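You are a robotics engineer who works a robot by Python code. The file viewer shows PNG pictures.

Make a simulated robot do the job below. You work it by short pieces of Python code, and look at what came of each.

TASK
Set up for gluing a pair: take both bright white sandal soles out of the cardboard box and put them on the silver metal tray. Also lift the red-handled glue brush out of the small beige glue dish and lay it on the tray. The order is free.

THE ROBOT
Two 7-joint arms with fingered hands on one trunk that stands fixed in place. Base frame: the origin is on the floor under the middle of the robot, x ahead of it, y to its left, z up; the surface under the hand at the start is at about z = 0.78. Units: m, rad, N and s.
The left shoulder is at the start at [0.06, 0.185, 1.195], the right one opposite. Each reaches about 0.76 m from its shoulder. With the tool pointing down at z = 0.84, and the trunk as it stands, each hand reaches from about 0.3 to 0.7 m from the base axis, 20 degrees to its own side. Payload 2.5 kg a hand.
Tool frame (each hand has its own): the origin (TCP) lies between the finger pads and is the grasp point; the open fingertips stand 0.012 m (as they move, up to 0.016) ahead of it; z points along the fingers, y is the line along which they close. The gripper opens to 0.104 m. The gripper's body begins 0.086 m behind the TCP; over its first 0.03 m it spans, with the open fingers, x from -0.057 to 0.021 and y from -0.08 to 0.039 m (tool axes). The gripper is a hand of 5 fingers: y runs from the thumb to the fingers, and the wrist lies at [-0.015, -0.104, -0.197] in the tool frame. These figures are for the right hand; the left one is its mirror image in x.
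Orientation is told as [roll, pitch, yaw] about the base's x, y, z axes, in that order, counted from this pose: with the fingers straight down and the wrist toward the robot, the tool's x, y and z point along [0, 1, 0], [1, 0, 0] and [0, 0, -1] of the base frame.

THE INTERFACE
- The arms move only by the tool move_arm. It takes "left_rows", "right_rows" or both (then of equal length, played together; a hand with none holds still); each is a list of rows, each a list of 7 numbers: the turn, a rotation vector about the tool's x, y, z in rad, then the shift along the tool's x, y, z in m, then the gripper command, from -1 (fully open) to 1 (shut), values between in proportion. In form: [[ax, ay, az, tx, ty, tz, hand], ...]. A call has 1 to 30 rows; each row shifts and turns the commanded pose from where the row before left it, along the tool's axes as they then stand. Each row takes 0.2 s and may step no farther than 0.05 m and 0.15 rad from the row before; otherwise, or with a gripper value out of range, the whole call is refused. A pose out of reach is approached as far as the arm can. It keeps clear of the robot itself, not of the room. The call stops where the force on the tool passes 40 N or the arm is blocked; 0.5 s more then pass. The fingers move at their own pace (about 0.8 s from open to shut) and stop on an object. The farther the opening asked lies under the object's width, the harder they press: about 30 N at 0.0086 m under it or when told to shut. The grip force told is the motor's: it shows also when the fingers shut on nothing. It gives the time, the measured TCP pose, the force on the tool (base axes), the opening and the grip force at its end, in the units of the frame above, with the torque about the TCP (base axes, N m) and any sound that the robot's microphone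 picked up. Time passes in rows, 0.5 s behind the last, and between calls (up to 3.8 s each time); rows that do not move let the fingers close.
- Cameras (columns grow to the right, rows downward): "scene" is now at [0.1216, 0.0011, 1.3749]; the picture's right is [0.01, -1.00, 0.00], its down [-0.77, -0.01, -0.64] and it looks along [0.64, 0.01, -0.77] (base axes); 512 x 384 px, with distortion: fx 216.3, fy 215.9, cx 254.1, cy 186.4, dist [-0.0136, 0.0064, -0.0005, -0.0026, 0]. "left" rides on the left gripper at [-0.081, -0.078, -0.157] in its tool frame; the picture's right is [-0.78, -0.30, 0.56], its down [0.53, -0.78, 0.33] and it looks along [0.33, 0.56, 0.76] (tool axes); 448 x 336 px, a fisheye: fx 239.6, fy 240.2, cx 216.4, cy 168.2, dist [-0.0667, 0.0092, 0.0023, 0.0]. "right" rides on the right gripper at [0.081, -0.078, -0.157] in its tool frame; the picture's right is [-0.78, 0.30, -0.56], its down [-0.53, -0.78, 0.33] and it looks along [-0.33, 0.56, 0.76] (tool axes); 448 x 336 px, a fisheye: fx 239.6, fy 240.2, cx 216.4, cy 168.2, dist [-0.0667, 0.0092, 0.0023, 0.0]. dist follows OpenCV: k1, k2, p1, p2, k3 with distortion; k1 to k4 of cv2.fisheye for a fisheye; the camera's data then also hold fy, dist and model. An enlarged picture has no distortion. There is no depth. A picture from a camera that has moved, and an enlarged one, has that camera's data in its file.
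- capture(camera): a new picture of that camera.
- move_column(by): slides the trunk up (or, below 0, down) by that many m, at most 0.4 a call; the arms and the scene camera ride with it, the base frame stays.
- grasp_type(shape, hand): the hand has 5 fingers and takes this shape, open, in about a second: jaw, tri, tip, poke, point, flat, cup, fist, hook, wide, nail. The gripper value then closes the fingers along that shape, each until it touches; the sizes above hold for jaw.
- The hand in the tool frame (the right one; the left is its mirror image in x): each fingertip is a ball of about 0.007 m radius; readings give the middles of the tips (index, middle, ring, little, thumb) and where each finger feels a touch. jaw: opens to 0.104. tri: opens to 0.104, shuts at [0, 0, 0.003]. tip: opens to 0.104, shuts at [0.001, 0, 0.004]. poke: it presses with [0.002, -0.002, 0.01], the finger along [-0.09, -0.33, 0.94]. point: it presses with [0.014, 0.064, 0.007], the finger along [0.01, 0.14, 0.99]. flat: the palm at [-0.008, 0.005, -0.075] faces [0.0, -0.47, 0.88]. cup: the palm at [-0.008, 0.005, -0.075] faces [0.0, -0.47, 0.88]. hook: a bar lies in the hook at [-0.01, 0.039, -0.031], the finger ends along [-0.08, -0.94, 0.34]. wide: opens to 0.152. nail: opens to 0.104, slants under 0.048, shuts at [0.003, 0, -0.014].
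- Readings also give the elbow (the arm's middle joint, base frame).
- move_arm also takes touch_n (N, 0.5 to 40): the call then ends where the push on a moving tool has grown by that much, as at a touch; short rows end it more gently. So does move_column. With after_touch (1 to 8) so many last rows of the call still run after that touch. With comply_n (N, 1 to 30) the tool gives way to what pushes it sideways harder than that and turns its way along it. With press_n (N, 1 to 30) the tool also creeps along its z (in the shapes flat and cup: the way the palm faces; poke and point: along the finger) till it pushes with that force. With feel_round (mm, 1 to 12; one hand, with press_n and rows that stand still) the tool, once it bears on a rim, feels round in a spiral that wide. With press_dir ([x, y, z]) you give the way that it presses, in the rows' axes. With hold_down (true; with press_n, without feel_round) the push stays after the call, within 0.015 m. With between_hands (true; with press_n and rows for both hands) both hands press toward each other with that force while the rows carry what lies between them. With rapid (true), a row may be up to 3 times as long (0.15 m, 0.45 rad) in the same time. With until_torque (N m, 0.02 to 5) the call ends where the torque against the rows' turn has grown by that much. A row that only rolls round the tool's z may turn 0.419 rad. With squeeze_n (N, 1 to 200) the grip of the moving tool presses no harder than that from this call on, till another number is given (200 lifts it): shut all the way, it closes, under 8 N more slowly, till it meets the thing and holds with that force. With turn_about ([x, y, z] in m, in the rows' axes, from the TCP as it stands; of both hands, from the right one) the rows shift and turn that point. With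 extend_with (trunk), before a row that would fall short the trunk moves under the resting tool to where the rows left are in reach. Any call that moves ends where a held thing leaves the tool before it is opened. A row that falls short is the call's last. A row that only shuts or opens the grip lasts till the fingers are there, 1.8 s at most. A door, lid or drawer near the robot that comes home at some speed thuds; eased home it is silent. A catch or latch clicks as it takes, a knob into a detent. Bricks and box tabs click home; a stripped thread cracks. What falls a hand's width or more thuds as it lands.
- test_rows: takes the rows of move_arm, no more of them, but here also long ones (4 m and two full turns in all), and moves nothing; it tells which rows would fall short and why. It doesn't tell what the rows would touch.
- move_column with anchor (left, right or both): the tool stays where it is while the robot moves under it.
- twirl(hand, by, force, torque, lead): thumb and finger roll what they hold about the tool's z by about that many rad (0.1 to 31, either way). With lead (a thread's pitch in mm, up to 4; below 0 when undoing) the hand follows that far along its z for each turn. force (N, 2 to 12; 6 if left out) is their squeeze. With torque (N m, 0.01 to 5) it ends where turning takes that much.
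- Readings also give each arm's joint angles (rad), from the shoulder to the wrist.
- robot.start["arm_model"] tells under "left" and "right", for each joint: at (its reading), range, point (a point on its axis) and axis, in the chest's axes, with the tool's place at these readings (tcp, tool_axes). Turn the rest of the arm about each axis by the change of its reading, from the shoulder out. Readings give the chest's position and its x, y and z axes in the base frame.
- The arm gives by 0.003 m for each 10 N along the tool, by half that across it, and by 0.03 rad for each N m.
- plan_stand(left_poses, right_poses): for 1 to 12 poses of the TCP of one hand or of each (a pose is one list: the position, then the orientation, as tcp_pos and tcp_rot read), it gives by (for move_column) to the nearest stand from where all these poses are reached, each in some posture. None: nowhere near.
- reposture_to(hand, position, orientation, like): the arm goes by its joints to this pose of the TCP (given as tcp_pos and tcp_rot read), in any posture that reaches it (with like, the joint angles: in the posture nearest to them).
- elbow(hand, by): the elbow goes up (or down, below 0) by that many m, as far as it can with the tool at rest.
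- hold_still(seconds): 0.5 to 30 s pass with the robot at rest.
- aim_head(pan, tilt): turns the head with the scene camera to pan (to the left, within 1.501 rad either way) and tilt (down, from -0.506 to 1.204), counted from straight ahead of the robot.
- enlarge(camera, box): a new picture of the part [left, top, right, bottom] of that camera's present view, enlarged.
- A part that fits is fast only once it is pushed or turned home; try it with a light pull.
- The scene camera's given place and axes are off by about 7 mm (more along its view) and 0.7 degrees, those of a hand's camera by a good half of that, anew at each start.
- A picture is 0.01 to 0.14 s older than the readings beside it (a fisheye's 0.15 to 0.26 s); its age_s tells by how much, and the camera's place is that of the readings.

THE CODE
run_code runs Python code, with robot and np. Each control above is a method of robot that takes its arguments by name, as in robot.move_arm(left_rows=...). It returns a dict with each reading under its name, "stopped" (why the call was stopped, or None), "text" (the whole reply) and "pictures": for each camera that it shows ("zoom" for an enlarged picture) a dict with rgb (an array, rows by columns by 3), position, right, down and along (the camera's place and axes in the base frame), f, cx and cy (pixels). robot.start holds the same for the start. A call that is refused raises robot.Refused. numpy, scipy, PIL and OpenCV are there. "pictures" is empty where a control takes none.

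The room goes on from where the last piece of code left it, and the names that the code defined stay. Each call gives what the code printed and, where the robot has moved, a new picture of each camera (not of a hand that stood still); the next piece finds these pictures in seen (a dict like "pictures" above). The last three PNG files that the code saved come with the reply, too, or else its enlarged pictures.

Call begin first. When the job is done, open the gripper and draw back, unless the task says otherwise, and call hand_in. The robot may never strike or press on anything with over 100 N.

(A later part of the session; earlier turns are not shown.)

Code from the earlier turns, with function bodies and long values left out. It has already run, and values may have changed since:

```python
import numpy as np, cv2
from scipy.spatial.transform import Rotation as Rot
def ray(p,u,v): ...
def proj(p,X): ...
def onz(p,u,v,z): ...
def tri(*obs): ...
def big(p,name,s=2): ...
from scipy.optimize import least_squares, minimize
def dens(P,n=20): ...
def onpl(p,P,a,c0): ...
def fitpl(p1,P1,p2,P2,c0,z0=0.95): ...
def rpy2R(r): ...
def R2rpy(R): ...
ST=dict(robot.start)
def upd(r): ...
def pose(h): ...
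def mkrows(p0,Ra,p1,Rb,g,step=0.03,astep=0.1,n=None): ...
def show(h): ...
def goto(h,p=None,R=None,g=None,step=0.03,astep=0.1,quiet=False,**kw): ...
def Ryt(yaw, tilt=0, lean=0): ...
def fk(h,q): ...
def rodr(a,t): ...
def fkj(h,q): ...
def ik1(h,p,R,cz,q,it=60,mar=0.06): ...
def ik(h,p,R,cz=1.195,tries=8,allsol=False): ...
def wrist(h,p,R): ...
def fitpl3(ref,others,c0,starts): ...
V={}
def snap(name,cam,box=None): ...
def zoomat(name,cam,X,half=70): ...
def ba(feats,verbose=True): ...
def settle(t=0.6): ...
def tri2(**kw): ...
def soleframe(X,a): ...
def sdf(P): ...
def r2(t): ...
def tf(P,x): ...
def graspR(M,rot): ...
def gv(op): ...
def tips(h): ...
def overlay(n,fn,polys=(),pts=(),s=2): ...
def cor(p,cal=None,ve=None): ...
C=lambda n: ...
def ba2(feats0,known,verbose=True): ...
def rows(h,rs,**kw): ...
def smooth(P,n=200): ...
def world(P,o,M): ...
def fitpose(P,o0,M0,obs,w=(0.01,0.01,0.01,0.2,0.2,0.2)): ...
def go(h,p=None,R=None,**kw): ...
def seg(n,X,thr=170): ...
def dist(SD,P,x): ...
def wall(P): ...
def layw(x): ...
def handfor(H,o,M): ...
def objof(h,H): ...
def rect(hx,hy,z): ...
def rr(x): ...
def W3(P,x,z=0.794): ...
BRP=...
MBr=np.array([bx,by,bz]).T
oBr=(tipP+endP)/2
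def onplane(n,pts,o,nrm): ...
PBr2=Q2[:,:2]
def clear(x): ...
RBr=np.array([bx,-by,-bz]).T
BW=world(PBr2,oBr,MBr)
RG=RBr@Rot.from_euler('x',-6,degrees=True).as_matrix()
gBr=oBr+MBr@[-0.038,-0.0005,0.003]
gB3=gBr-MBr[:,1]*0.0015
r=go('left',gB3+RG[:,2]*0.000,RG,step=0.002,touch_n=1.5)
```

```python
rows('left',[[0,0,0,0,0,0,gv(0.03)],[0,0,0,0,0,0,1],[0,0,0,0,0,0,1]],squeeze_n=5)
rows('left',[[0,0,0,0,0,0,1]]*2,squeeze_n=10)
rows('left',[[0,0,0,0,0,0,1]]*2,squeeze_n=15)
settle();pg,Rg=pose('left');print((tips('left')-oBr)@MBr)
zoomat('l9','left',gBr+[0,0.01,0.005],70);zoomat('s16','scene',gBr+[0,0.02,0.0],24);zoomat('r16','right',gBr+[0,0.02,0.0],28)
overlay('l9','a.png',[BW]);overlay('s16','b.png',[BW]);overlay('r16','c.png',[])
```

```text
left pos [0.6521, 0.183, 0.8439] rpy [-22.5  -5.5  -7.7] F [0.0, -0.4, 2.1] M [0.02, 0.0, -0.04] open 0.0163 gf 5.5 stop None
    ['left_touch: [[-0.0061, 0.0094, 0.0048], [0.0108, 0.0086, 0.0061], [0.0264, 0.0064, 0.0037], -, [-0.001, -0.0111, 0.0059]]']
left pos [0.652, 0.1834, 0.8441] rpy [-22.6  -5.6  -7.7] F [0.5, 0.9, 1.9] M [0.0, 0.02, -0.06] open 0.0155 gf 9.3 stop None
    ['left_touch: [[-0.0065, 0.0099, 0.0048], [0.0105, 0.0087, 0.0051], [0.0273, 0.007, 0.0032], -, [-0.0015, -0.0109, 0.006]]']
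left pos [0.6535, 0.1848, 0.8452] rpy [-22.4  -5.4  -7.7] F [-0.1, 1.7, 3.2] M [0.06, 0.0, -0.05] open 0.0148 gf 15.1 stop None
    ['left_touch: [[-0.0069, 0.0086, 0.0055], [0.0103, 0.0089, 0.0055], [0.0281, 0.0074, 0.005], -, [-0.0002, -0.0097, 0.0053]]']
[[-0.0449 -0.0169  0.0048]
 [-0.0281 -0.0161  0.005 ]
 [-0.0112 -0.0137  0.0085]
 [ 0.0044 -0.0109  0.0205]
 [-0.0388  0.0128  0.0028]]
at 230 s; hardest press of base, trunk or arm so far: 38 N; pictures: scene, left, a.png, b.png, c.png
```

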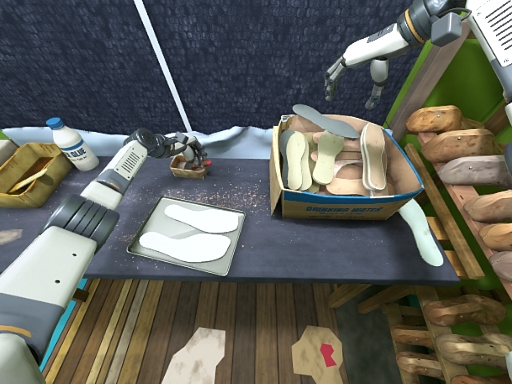

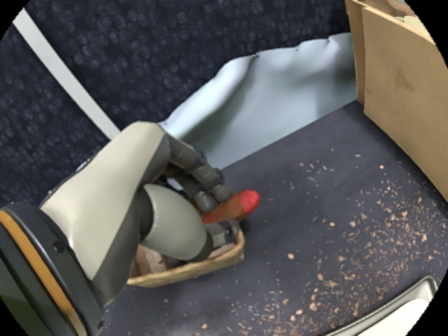

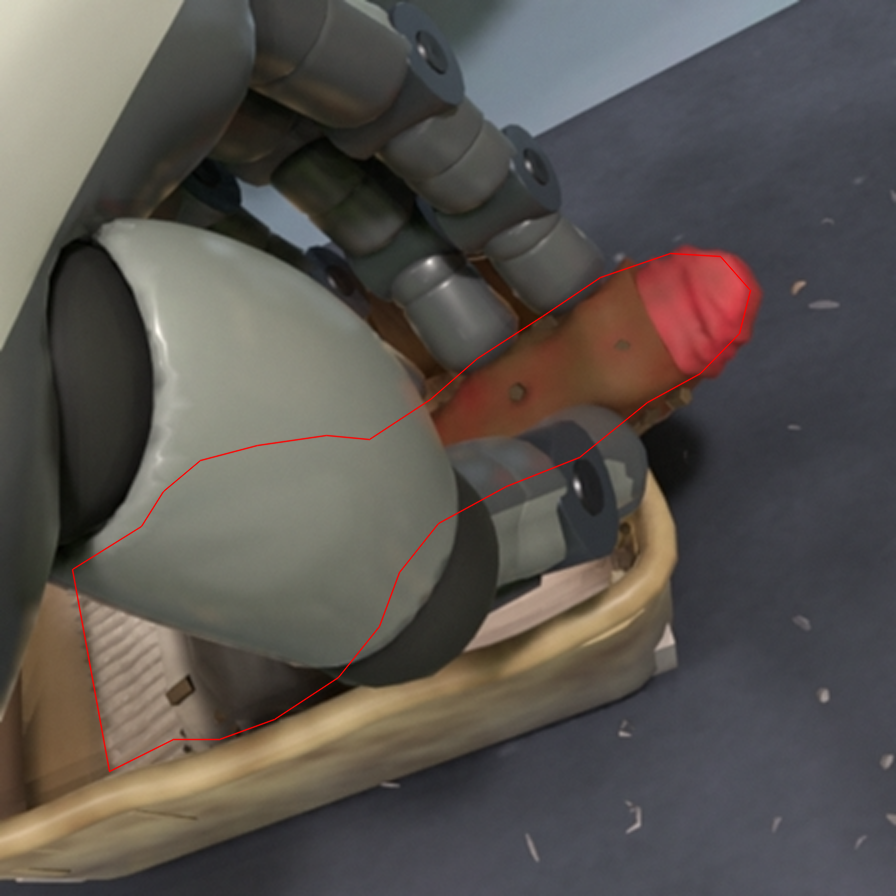

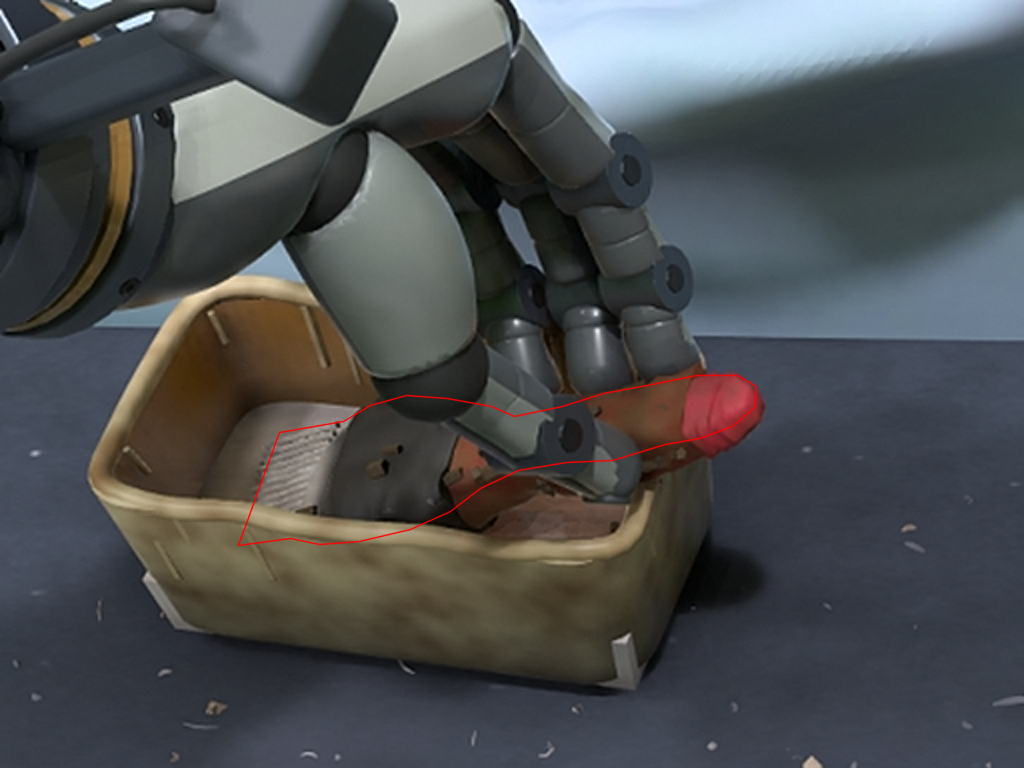

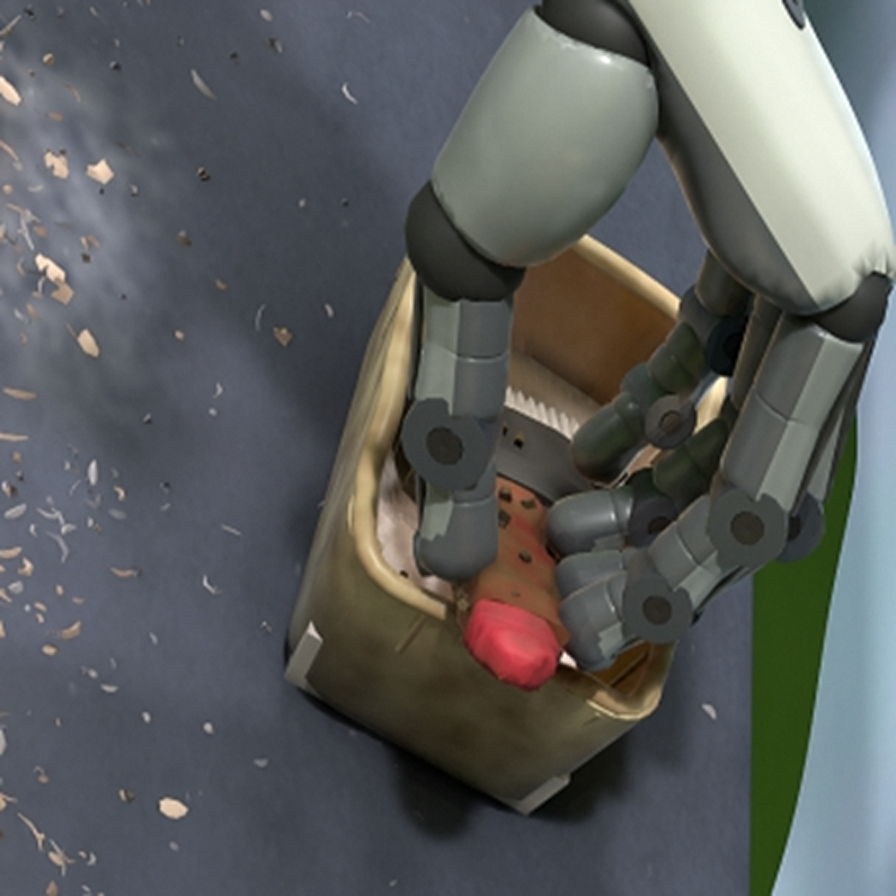

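```python
rows('left',[[0,0,0,0,0,0,gv(0.022)],[0,0,0,0,0,0,gv(0.027)],[0,0,0,0,0,0,gv(0.027)]])
print((tips('left')-oBr)@MBr)
tgt=oBr+MBr@[-0.034,-0.001,0.0005]
go('left',oBr+MBr@[-0.034,-0.001,0.007],RG,step=0.002)
r=go('left',tgt,RG,step=0.001,touch_n=2.0)
print([l for l in r['text'].split('\n') if 'touch' in l]);print((tips('left')-oBr)@MBr)
rows('left',[[0,0,0,0,0,0,1]]*3,squeeze_n=5)
rows('left',[[0,0,0,0,0,0,1]]*2,squeeze_n=10)
rows('left',[[0,0,0,0,0,0,1]]*2,squeeze_n=14)
settle();pg,Rg=pose('left');print((tips('left')-oBr)@MBr,ST['left_fingertips'])
zoomat('l9','left',gBr+[0,0.01,0.005],70);zoomat('s16','scene',gBr+[0,0.02,0.0],24);zoomat('r16','right',gBr+[0,0.02,0.0],28)
overlay('l9','a.png',[BW]);overlay('s16','b.png',[BW]);overlay('r16','c.png',[])
```

```text
left pos [0.654, 0.1835, 0.8438] rpy [-22.4  -5.4  -7.6] F [-0.1, -1.1, -0.2] M [-0.03, -0.01, 0.05] open 0.026 gf 0.2 stop None
[[-0.0447 -0.0232  0.0041]
 [-0.0276 -0.0237  0.0039]
 [-0.0116 -0.0234  0.0077]
 [ 0.0047 -0.0258  0.0196]
 [-0.0392  0.0175  0.0006]]
left pos [0.653, 0.1898, 0.8428] rpy [-22.4  -5.4  -7.6] F [-0.6, -0.2, -0.1] M [0.0, 0.0, -0.01] open 0.026 gf 0.0 stop None
    elbow [0.2888, 0.2715, 1.0601] q [1.044, 0.38, -0.693, 0.522, 1.381, -0.798, -0.326]
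left pos [0.652, 0.1863, 0.8372] rpy [-22.5  -5.4  -7.2] F [-0.2, 0.7, 0.9] M [0.03, 0.0, -0.01] open 0.0261 gf 0.1 stop None
    elbow [0.2897, 0.2687, 1.0544] q [1.035, 0.37, -0.693, 0.515, 1.375, -0.78, -0.321]
['left_touch: [-, -, -, -, [-0.0032, -0.0248, 0.0098]]']
[[-0.0398 -0.0208 -0.001 ]
 [-0.0227 -0.0211 -0.0013]
 [-0.0067 -0.0207  0.0025]
 [ 0.0096 -0.023   0.0144]
 [-0.0346  0.02   -0.0047]]
left pos [0.6521, 0.1861, 0.8377] rpy [-22.5  -5.5  -7.2] F [-0.7, 0.8, 0.6] M [0.01, -0.03, -0.07] open 0.0174 gf 5.1 stop None
    ['left_touch: [[-0.0063, 0.0112, 0.0046], [0.0102, 0.0095, 0.0053], [0.0285, 0.0079, 0.0022], -, [0.0004, -0.0125, 0.0026]]']
left pos [0.652, 0.1861, 0.8376] rpy [-22.5  -5.5  -7.2] F [0.5, 1.0, 0.1] M [-0.02, -0.02, -0.06] open 0.0177 gf 8.9 stop None
    ['left_touch: [[-0.0059, 0.0107, 0.0043], [0.0116, 0.0099, 0.005], [0.0281, 0.0078, 0.0013], -, [0.0008, -0.0122, 0.0034]]']
left pos [0.6521, 0.1861, 0.8376] rpy [-22.5  -5.5  -7.2] F [0.5, 0.2, 0.7] M [-0.02, -0.05, -0.06] open 0.0177 gf 14.3 stop None
    ['left_touch: [[-0.0054, 0.0112, 0.0048], [0.0108, 0.0094, 0.005], [0.0272, 0.008, 0.0006], -, [0.001, -0.0111, 0.0024]]']
[[-0.0398 -0.0166 -0.001 ]
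 [-0.0225 -0.0162 -0.0014]
 [-0.0081 -0.0136  0.0017]
 [ 0.0081 -0.01    0.0146]
 [-0.0348  0.0147 -0.0039]] [[-0.0052, 0.0158, 0.0035], [0.0121, 0.0155, 0.0039], [0.0265, 0.0133, 0.0006], [0.0428, 0.0112, -0.0126], [0.0, -0.0156, 0.0031]]
at 237 s; hardest press of base, trunk or arm so far: 38 N; pictures: scene, left, a.png, b.png, c.png
```

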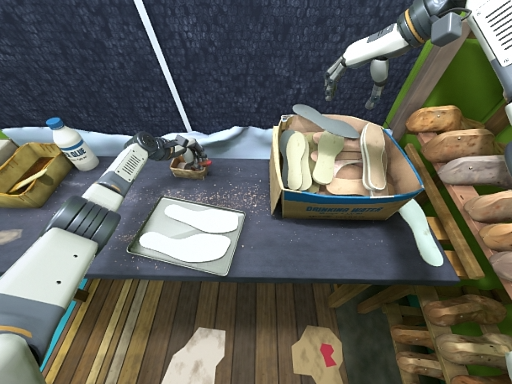

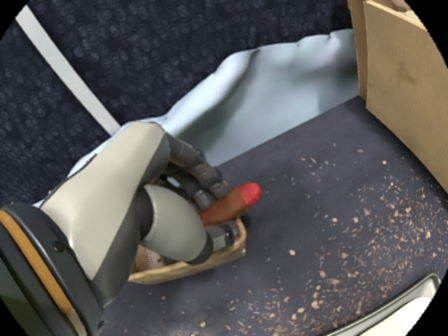

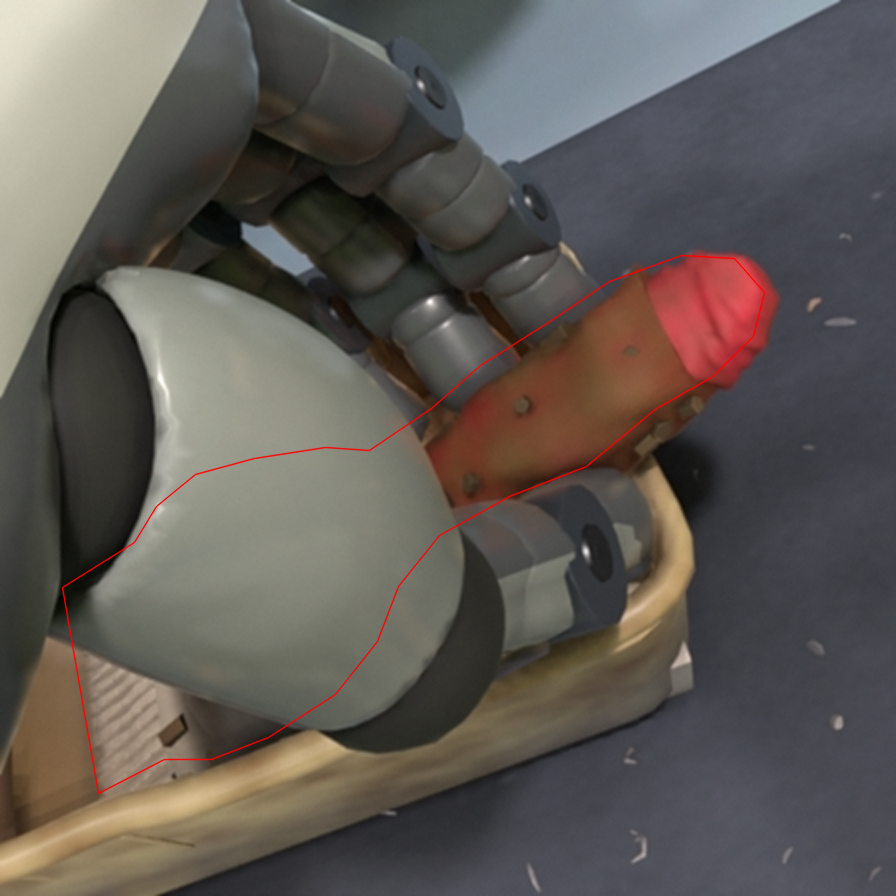

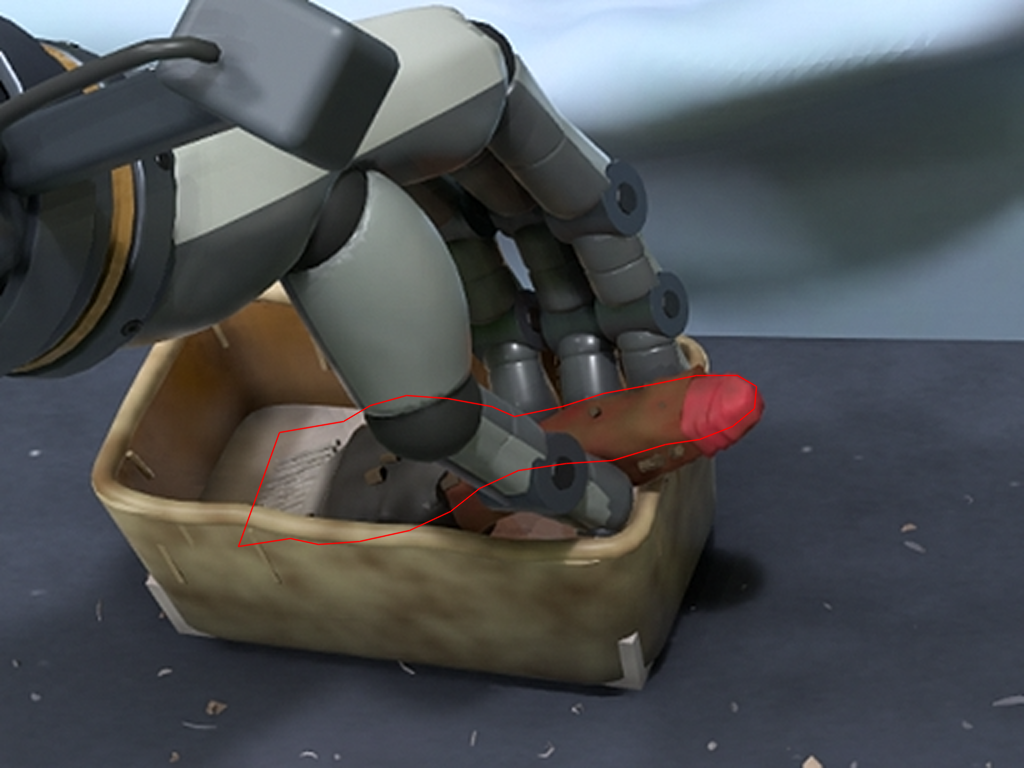

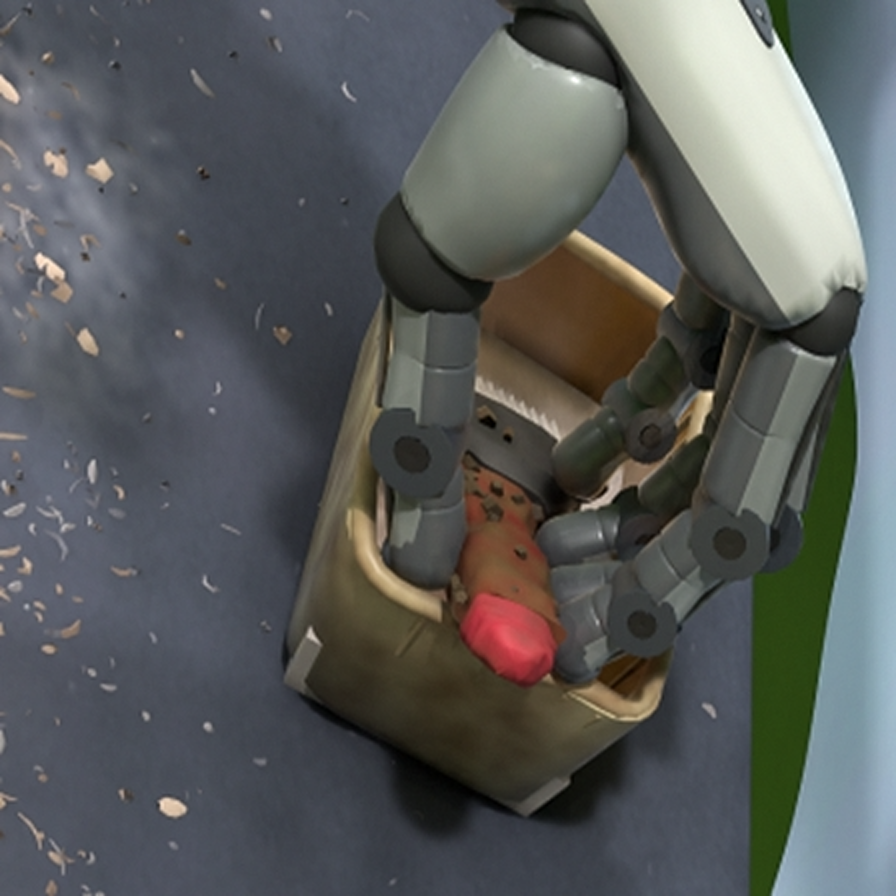

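```python
p,R=pose('left')
go('left',p+[0.002,0.003,0.02],None,step=0.003);settle()
zoomat('s16','scene',gBr+[0,0.02,0.0],24);overlay('s16','b.png',[])
zoomat('r16','right',gBr+[0,0.02,0.0],28);overlay('r16','c.png',[])
print([l for l in ST['text'].split('\n') if 'touch' in l or 'mean' in l])
```

```text
left pos [0.6543, 0.1895, 0.8568] rpy [-22.5  -5.4  -7. ] F [0.7, 0.1, -1.1] M [-0.04, 0.01, -0.01] open 0.0169 gf 13.5 stop None
    elbow [0.2863, 0.2813, 1.0596] q [1.047, 0.407, -0.703, 0.59, 1.347, -0.819, -0.248]
['left_mean force: [0.39, -0.01, -0.33]', 'left_touch: [[-0.0061, 0.0113, 0.0053], [0.0107, 0.0097, 0.005], [0.026, 0.0086, 0.0022], -, [0.0011, -0.0112, 0.003]]', 'right_mean force: [0.06, 0.28, 0.42]']
at 239 s; hardest press of base, trunk or arm so far: 38 N; pictures: scene, left, b.png, c.png
```

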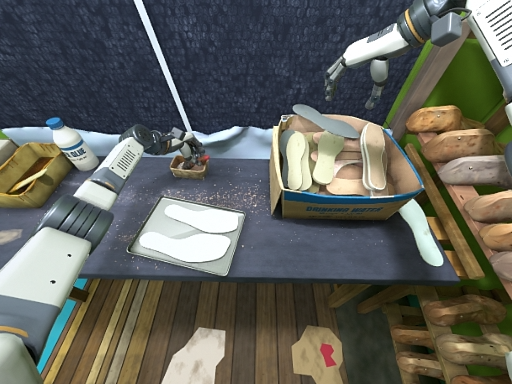

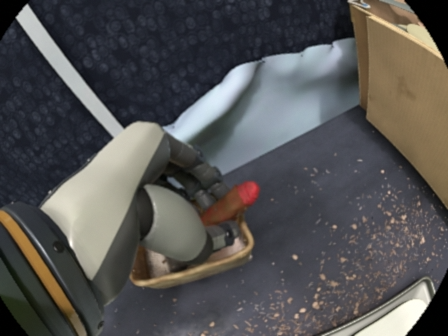

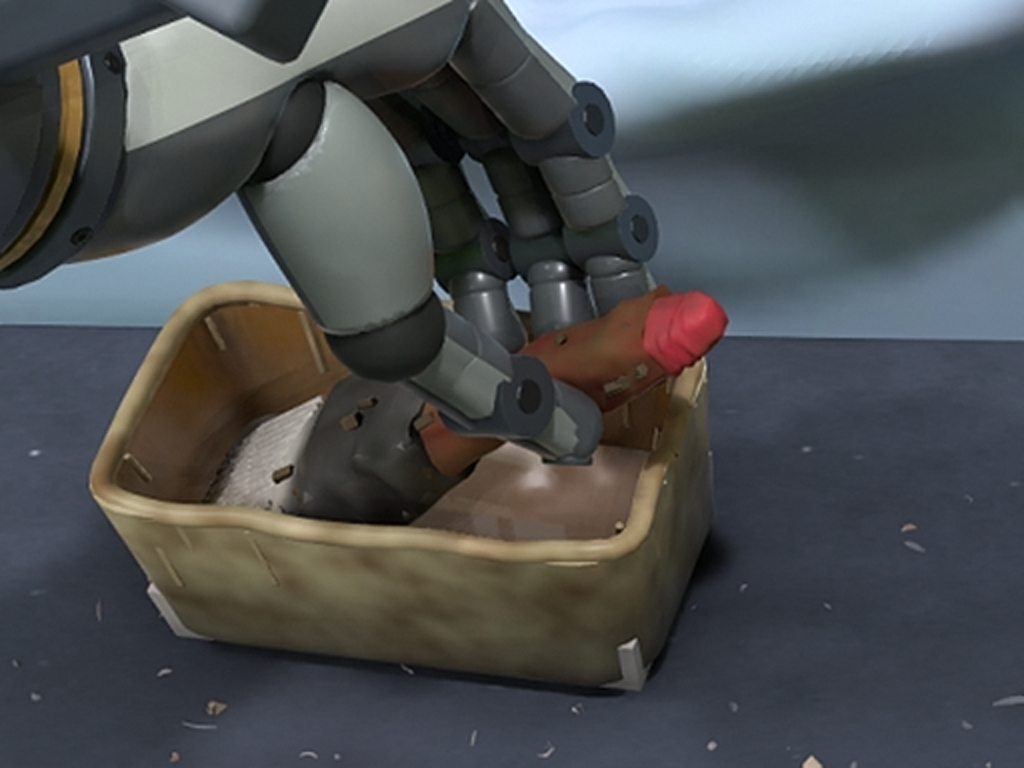

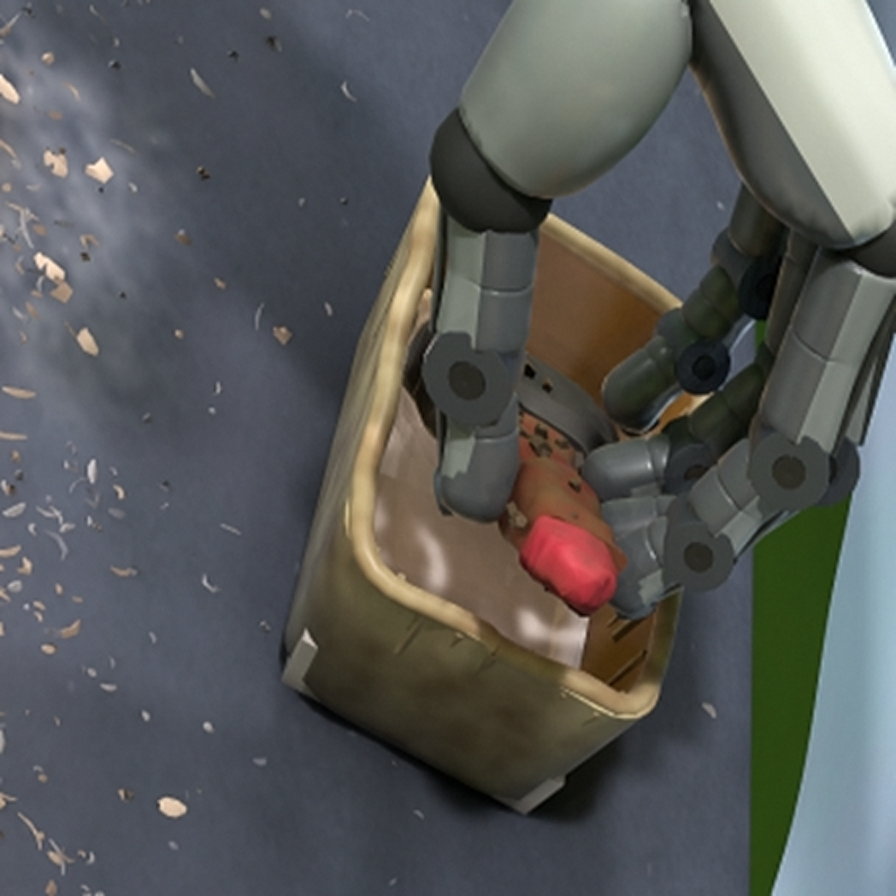

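```python
rows('left',[[0,0,0,0,0,0,1]]*2,squeeze_n=20)
p,R=pose('left')
go('left',p+[0.002,-0.003,0.025],None,step=0.004)
p,R=pose('left')
go('left',p+[0.0,0.0,0.03],None,step=0.006);settle()
p,R=pose('left')
zoomat('s17','scene',p+[0,0.02,-0.03],30);overlay('s17','b.png',[])
zoomat('r17','right',p+[0,0.02,-0.02],34);overlay('r17','c.png',[])
zoomat('l17','left',p+[0,0.02,-0.01],90);overlay('l17','a.png',[])
print([l for l in ST['text'].split('\n') if 'touch' in l or 'mean' in l])
```

```text
left pos [0.6545, 0.189, 0.8569] rpy [-22.6  -5.5  -6.9] F [0.7, -0.2, -0.3] M [-0.03, 0.0, -0.03] open 0.0157 gf 19.9 stop None
    ['left_touch: [[-0.0062, 0.0108, 0.0052], [0.0107, 0.0098, 0.0054], [0.0275, 0.0073, 0.0031], -, [0.0011, -0.011, 0.0037]]']
left pos [0.6563, 0.1882, 0.8824] rpy [-22.6  -5.5  -6.9] F [-1.1, -1.0, -1.3] M [-0.03, -0.02, 0.03] open 0.0146 gf 20.2 stop None
    elbow [0.2862, 0.2852, 1.0678] q [1.068, 0.435, -0.717, 0.674, 1.309, -0.86, -0.152]
left pos [0.6554, 0.1882, 0.9116] rpy [-22.6  -5.4  -6.9] F [0.0, -0.3, -0.3] M [-0.03, -0.01, -0.02] open 0.0146 gf 19.7 stop None
    elbow [0.2856, 0.2963, 1.0732] q [1.094, 0.471, -0.724, 0.763, 1.276, -0.918, -0.065]
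['left_mean force: [0.01, 0.11, -0.62]', 'left_touch: [[-0.0059, 0.0114, 0.0047], [0.0105, 0.0099, 0.005], [0.0269, 0.0074, 0.0031], -, [0.001, -0.0112, 0.0028]]', 'right_mean force: [0.2, -0.14, -0.1]']
at 244 s; hardest press of base, trunk or arm so far: 38 N; pictures: scene, left, b.png, c.png, a.png
```

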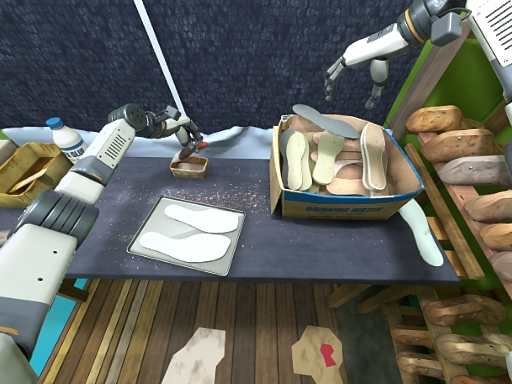

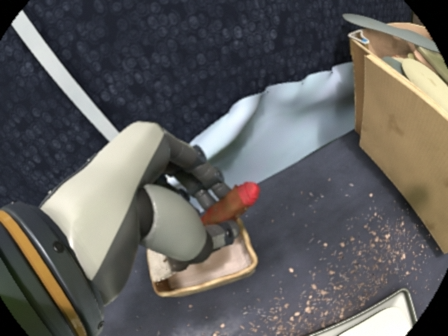

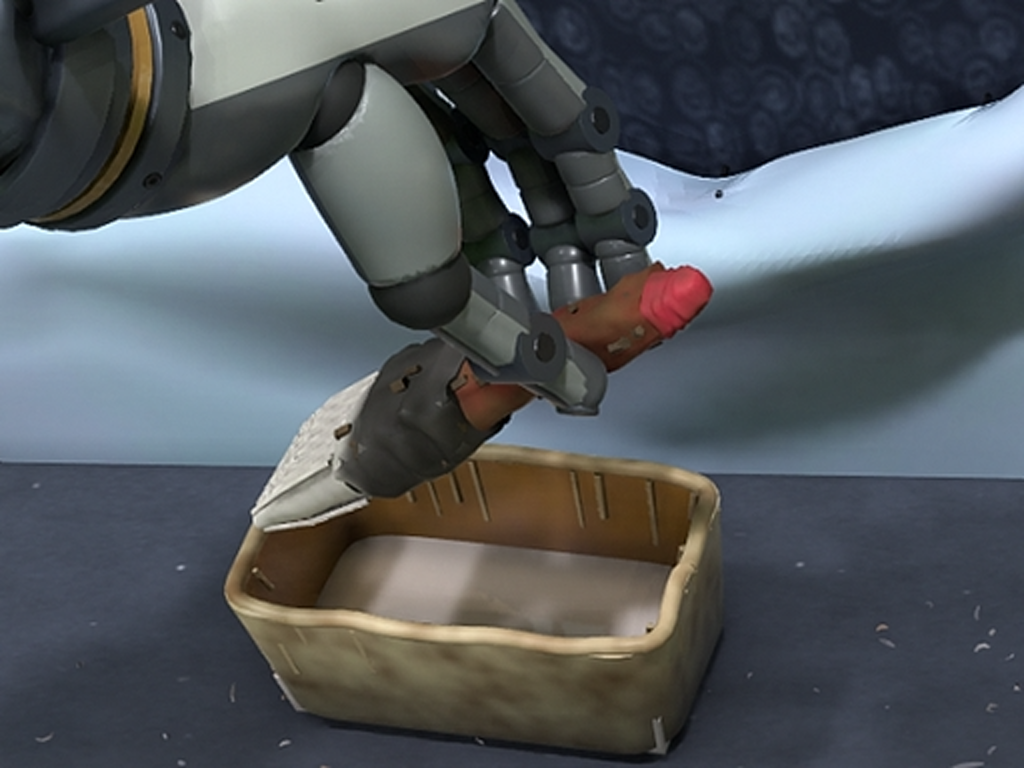

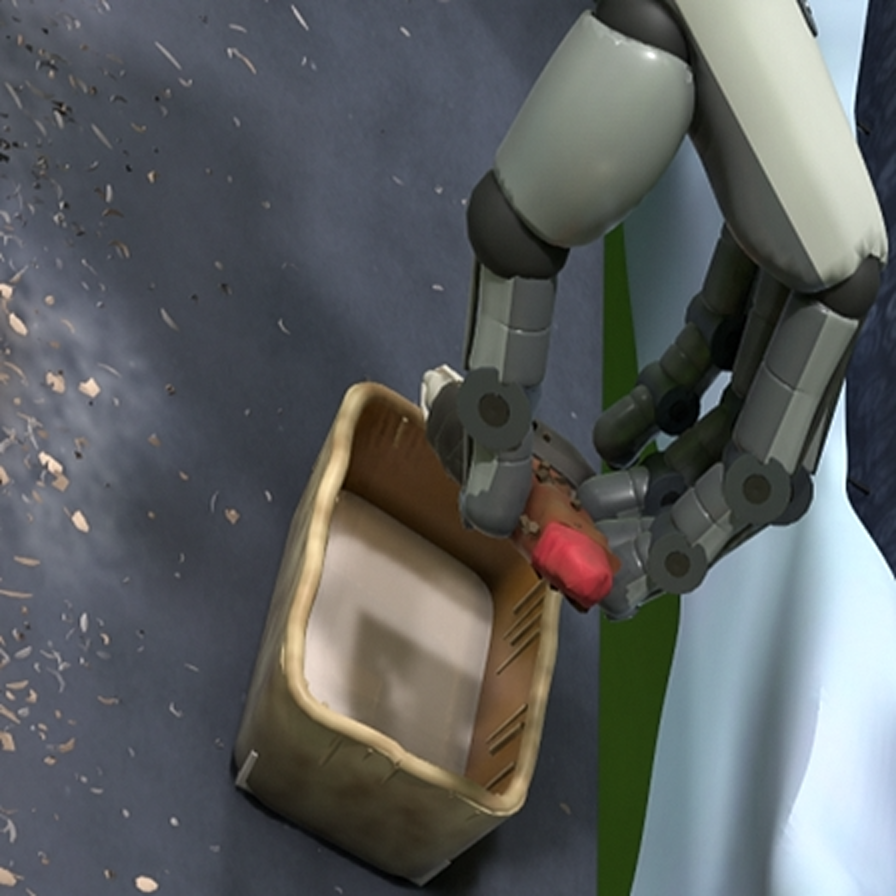

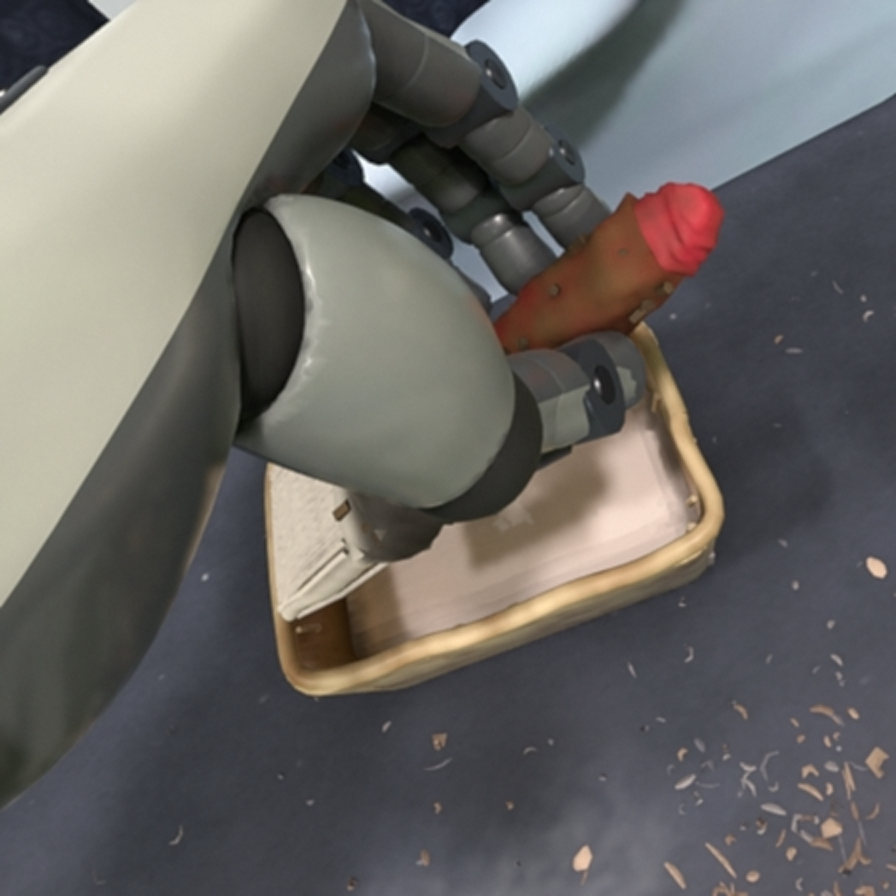

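```python
MK=(BRP-oBr)@MBr;tipB=(np.array([0.6468,0.1580,0.8485])-oBr)@MBr
obs=[('s17',(343,431),MK[0]),('l17',(342,511),MK[0]),('s17',(399,385),MK[1]),('s17',(574,311),MK[3]),('l17',(553,291),MK[3]),('r17',(575,503),MK[3]),('l17',(623,251),MK[4]),('l17',(522,344),MK[2]),('s17',(703,285),tipB),('l17',(705,212),tipB),('r17',(590,568),tipB)]
def pnp(obs,o0,M0):
    def res(x):
        M=M0@cv2.Rodrigues(x[3:])[0];out=[]
        for n,uv,X in obs:
            a,d=ray(C(n),uv[0]/2-.25,uv[1]/2-.25);out.append(np.cross(d,o0+x[:3]+M@X-a)*(1000 if n[0]=='l' else 500))
        return np.concatenate(out)
    s=least_squares(res,np.zeros(6));return o0+s.x[:3],M0@cv2.Rodrigues(s.x[3:])[0],np.linalg.norm(s.fun.reshape(-1,3),axis=1).round(1)
p,R=pose('left');o,M,e=pnp(obs,p+R@Rg.T@(oBr-pg),MBr);print(o,M,e,sep='\n')
X,e=tri2(s17=(255,520),l17=(285,612),r17=(428,375));print(X,e,(X-o)@M)
X,e=tri2(s17=(368,503),l17=(385,568));print('bristle root bottom',X,e,(X-o)@M)
X,e=tri2(s17=(332,460),l17=(345,543));print('bristle root top',X,e,(X-o)@M)
HBr=(R.T@(o-p),R.T@M);print(HBr, np.degrees(Rot.from_matrix(np.diag([1,-1,-1.])@HBr[1]).as_euler('xyz')))
overlay('s17','b.png',[world(PBr2,o,M)]);overlay('l17','a.png',[world(PBr2,o,M)])
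```

```text
[0.6564 0.214  0.8958]
[[ 0.0975 -0.9803  0.1719]
 [ 0.8717  0.1674  0.4605]
 [-0.4802  0.105   0.8708]]
[1.1 0.8 1.2 1.2 1.  0.4 0.6 4.4 0.2 1.2 1.6]
[0.648  0.2878 0.8477] [0.0009, 0.0009, 0.0007] [ 0.0866  0.0156 -0.0093]
bristle root bottom [0.643  0.2554 0.8583] [0.0013, 0.0013] [ 0.0528  0.0161 -0.0159]
bristle root top [0.6488 0.2617 0.8679] [0.0005, 0.0005] [ 0.0542  0.0125 -0.0036]
(array([ 0.0297, -0.0037,  0.0046]), array([[ 0.9931, -0.0324,  0.1128],
       [-0.0545, -0.9787,  0.198 ],
       [ 0.104 , -0.2028, -0.9737]])) [11.7631  5.9667  3.1388]
at 244 s; hardest press of base, trunk or arm so far: 38 N; pictures: b.png, a.png
```

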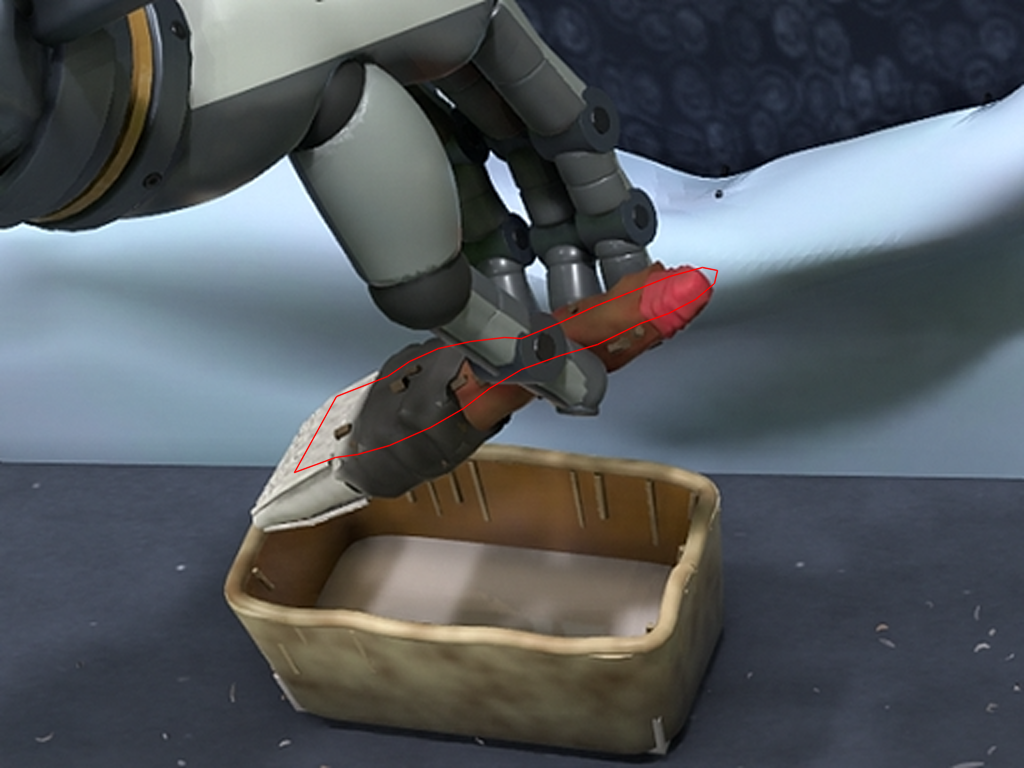

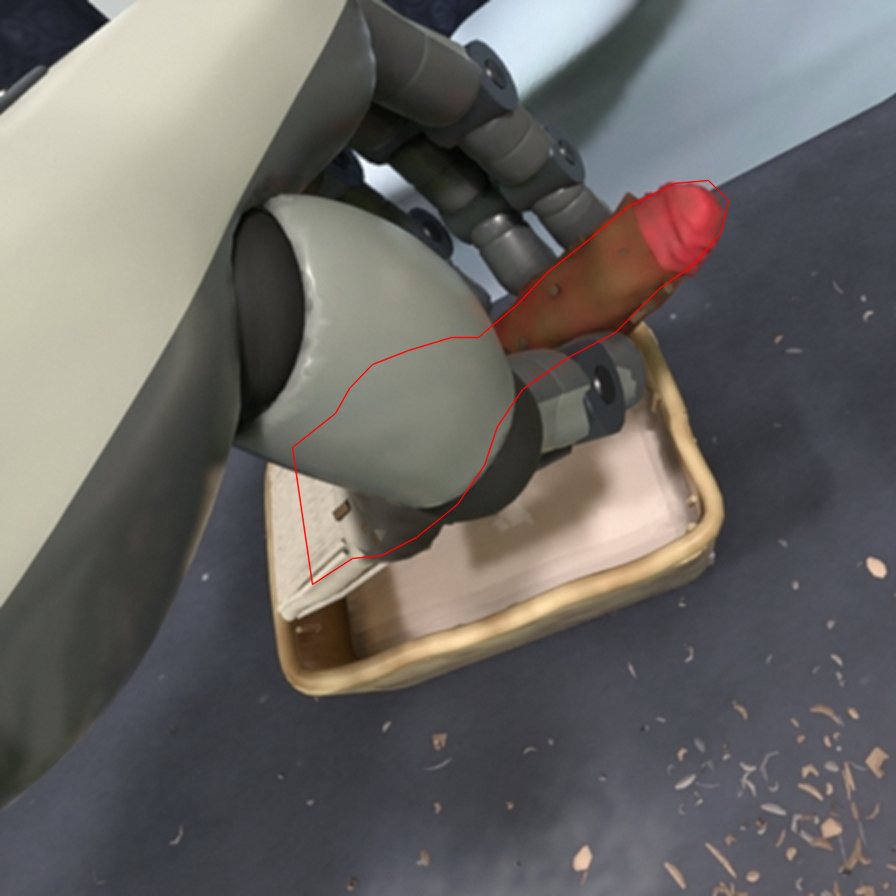

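```python
# corrected brush frame: pitch the axis so that it runs through the bristle tip
Mc=Rot.from_euler('y',3.4,degrees=True).as_matrix()
HBr2=(HBr[0]+HBr[1]@np.array([0,0,-0.004]),HBr[1]@Mc)
MK2=(MK-[0,0,-0.004])@Mc;tip2=(tipB-[0,0,-0.004])@Mc
ot,Mt=layw(np.array([-0.046,0.001,3.07]));ot[2]=0.798
pt,Rt=handfor(HBr2,ot,Mt);print(pt,np.degrees(R2rpy(Rt)))
p,R=pose('left')
go('left',(0.60,0.20,0.92),None,step=0.01)
r=upd(robot.move_column(by=0.021));print(r['stopped'],ST['chest position']);assert not r['stopped']
go('left',(0.52,0.21,0.92),Ryt(-10,0,-5),step=0.012,astep=0.05)
go('left',pt+[0,0,0.07],Rt,step=0.012,astep=0.05);settle()
p,R=pose('left');o,M=objof('left',HBr2)
zoomat('s17','scene',o,34);overlay('s17','b.png',[],[o+M@m for m in MK2])
zoomat('r17','right',o,30);overlay('r17','c.png',[],[o+M@m for m in MK2])
zoomat('l17','left',p+[0,0.02,-0.01],90);overlay('l17','a.png',[])
print([l for l in ST['text'].split('\n') if 'touch' in l or 'mean' in l])
```

```text
[0.4231 0.2072 0.802 ] [ 10.0676 -11.2102 -19.5131]
left pos [0.6001, 0.1979, 0.9212] rpy [-22.3  -5.7  -7. ] F [-0.2, -0.2, 0.1] M [-0.01, 0.0, 0.02] open 0.0144 gf 20.0 stop None
    elbow [0.2357, 0.3543, 1.0562] q [0.923, 0.724, -0.737, 1.243, 1.255, -0.937, 0.199]
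None [0.0017, 0.0001, 1.1919]
left pos [0.5192, 0.2101, 0.9214] rpy [ -0.3  -5.5 -10.1] F [-0.7, -0.3, -0.5] M [-0.01, 0.0, 0.0] open 0.0145 gf 20.2 stop None
    elbow [0.1895, 0.393, 1.0787] q [0.768, 0.939, -0.829, 1.819, 0.777, -1.072, 0.574]
left pos [0.4218, 0.2068, 0.8731] rpy [ 10.3 -10.8 -19.6] F [0.4, 0.3, -0.3] M [-0.07, 0.01, 0.04] open 0.0149 gf 19.9 stop None
    elbow [0.1115, 0.4269, 1.0883] q [0.365, 1.176, -0.857, 2.218, 0.274, -0.908, 0.826]
['left_mean force: [0.24, -0.21, -0.45]', 'left_touch: [[-0.0064, 0.0118, 0.0037], [0.0094, 0.0102, 0.0049], [0.0261, 0.0067, 0.0035], -, [0.0011, -0.0111, 0.0032]]', 'right_mean force: [0.07, 0.09, -0.47]']
at 251 s; hardest press of base, trunk or arm so far: 38 N; pictures: scene, right, left, b.png, c.png, a.png
```

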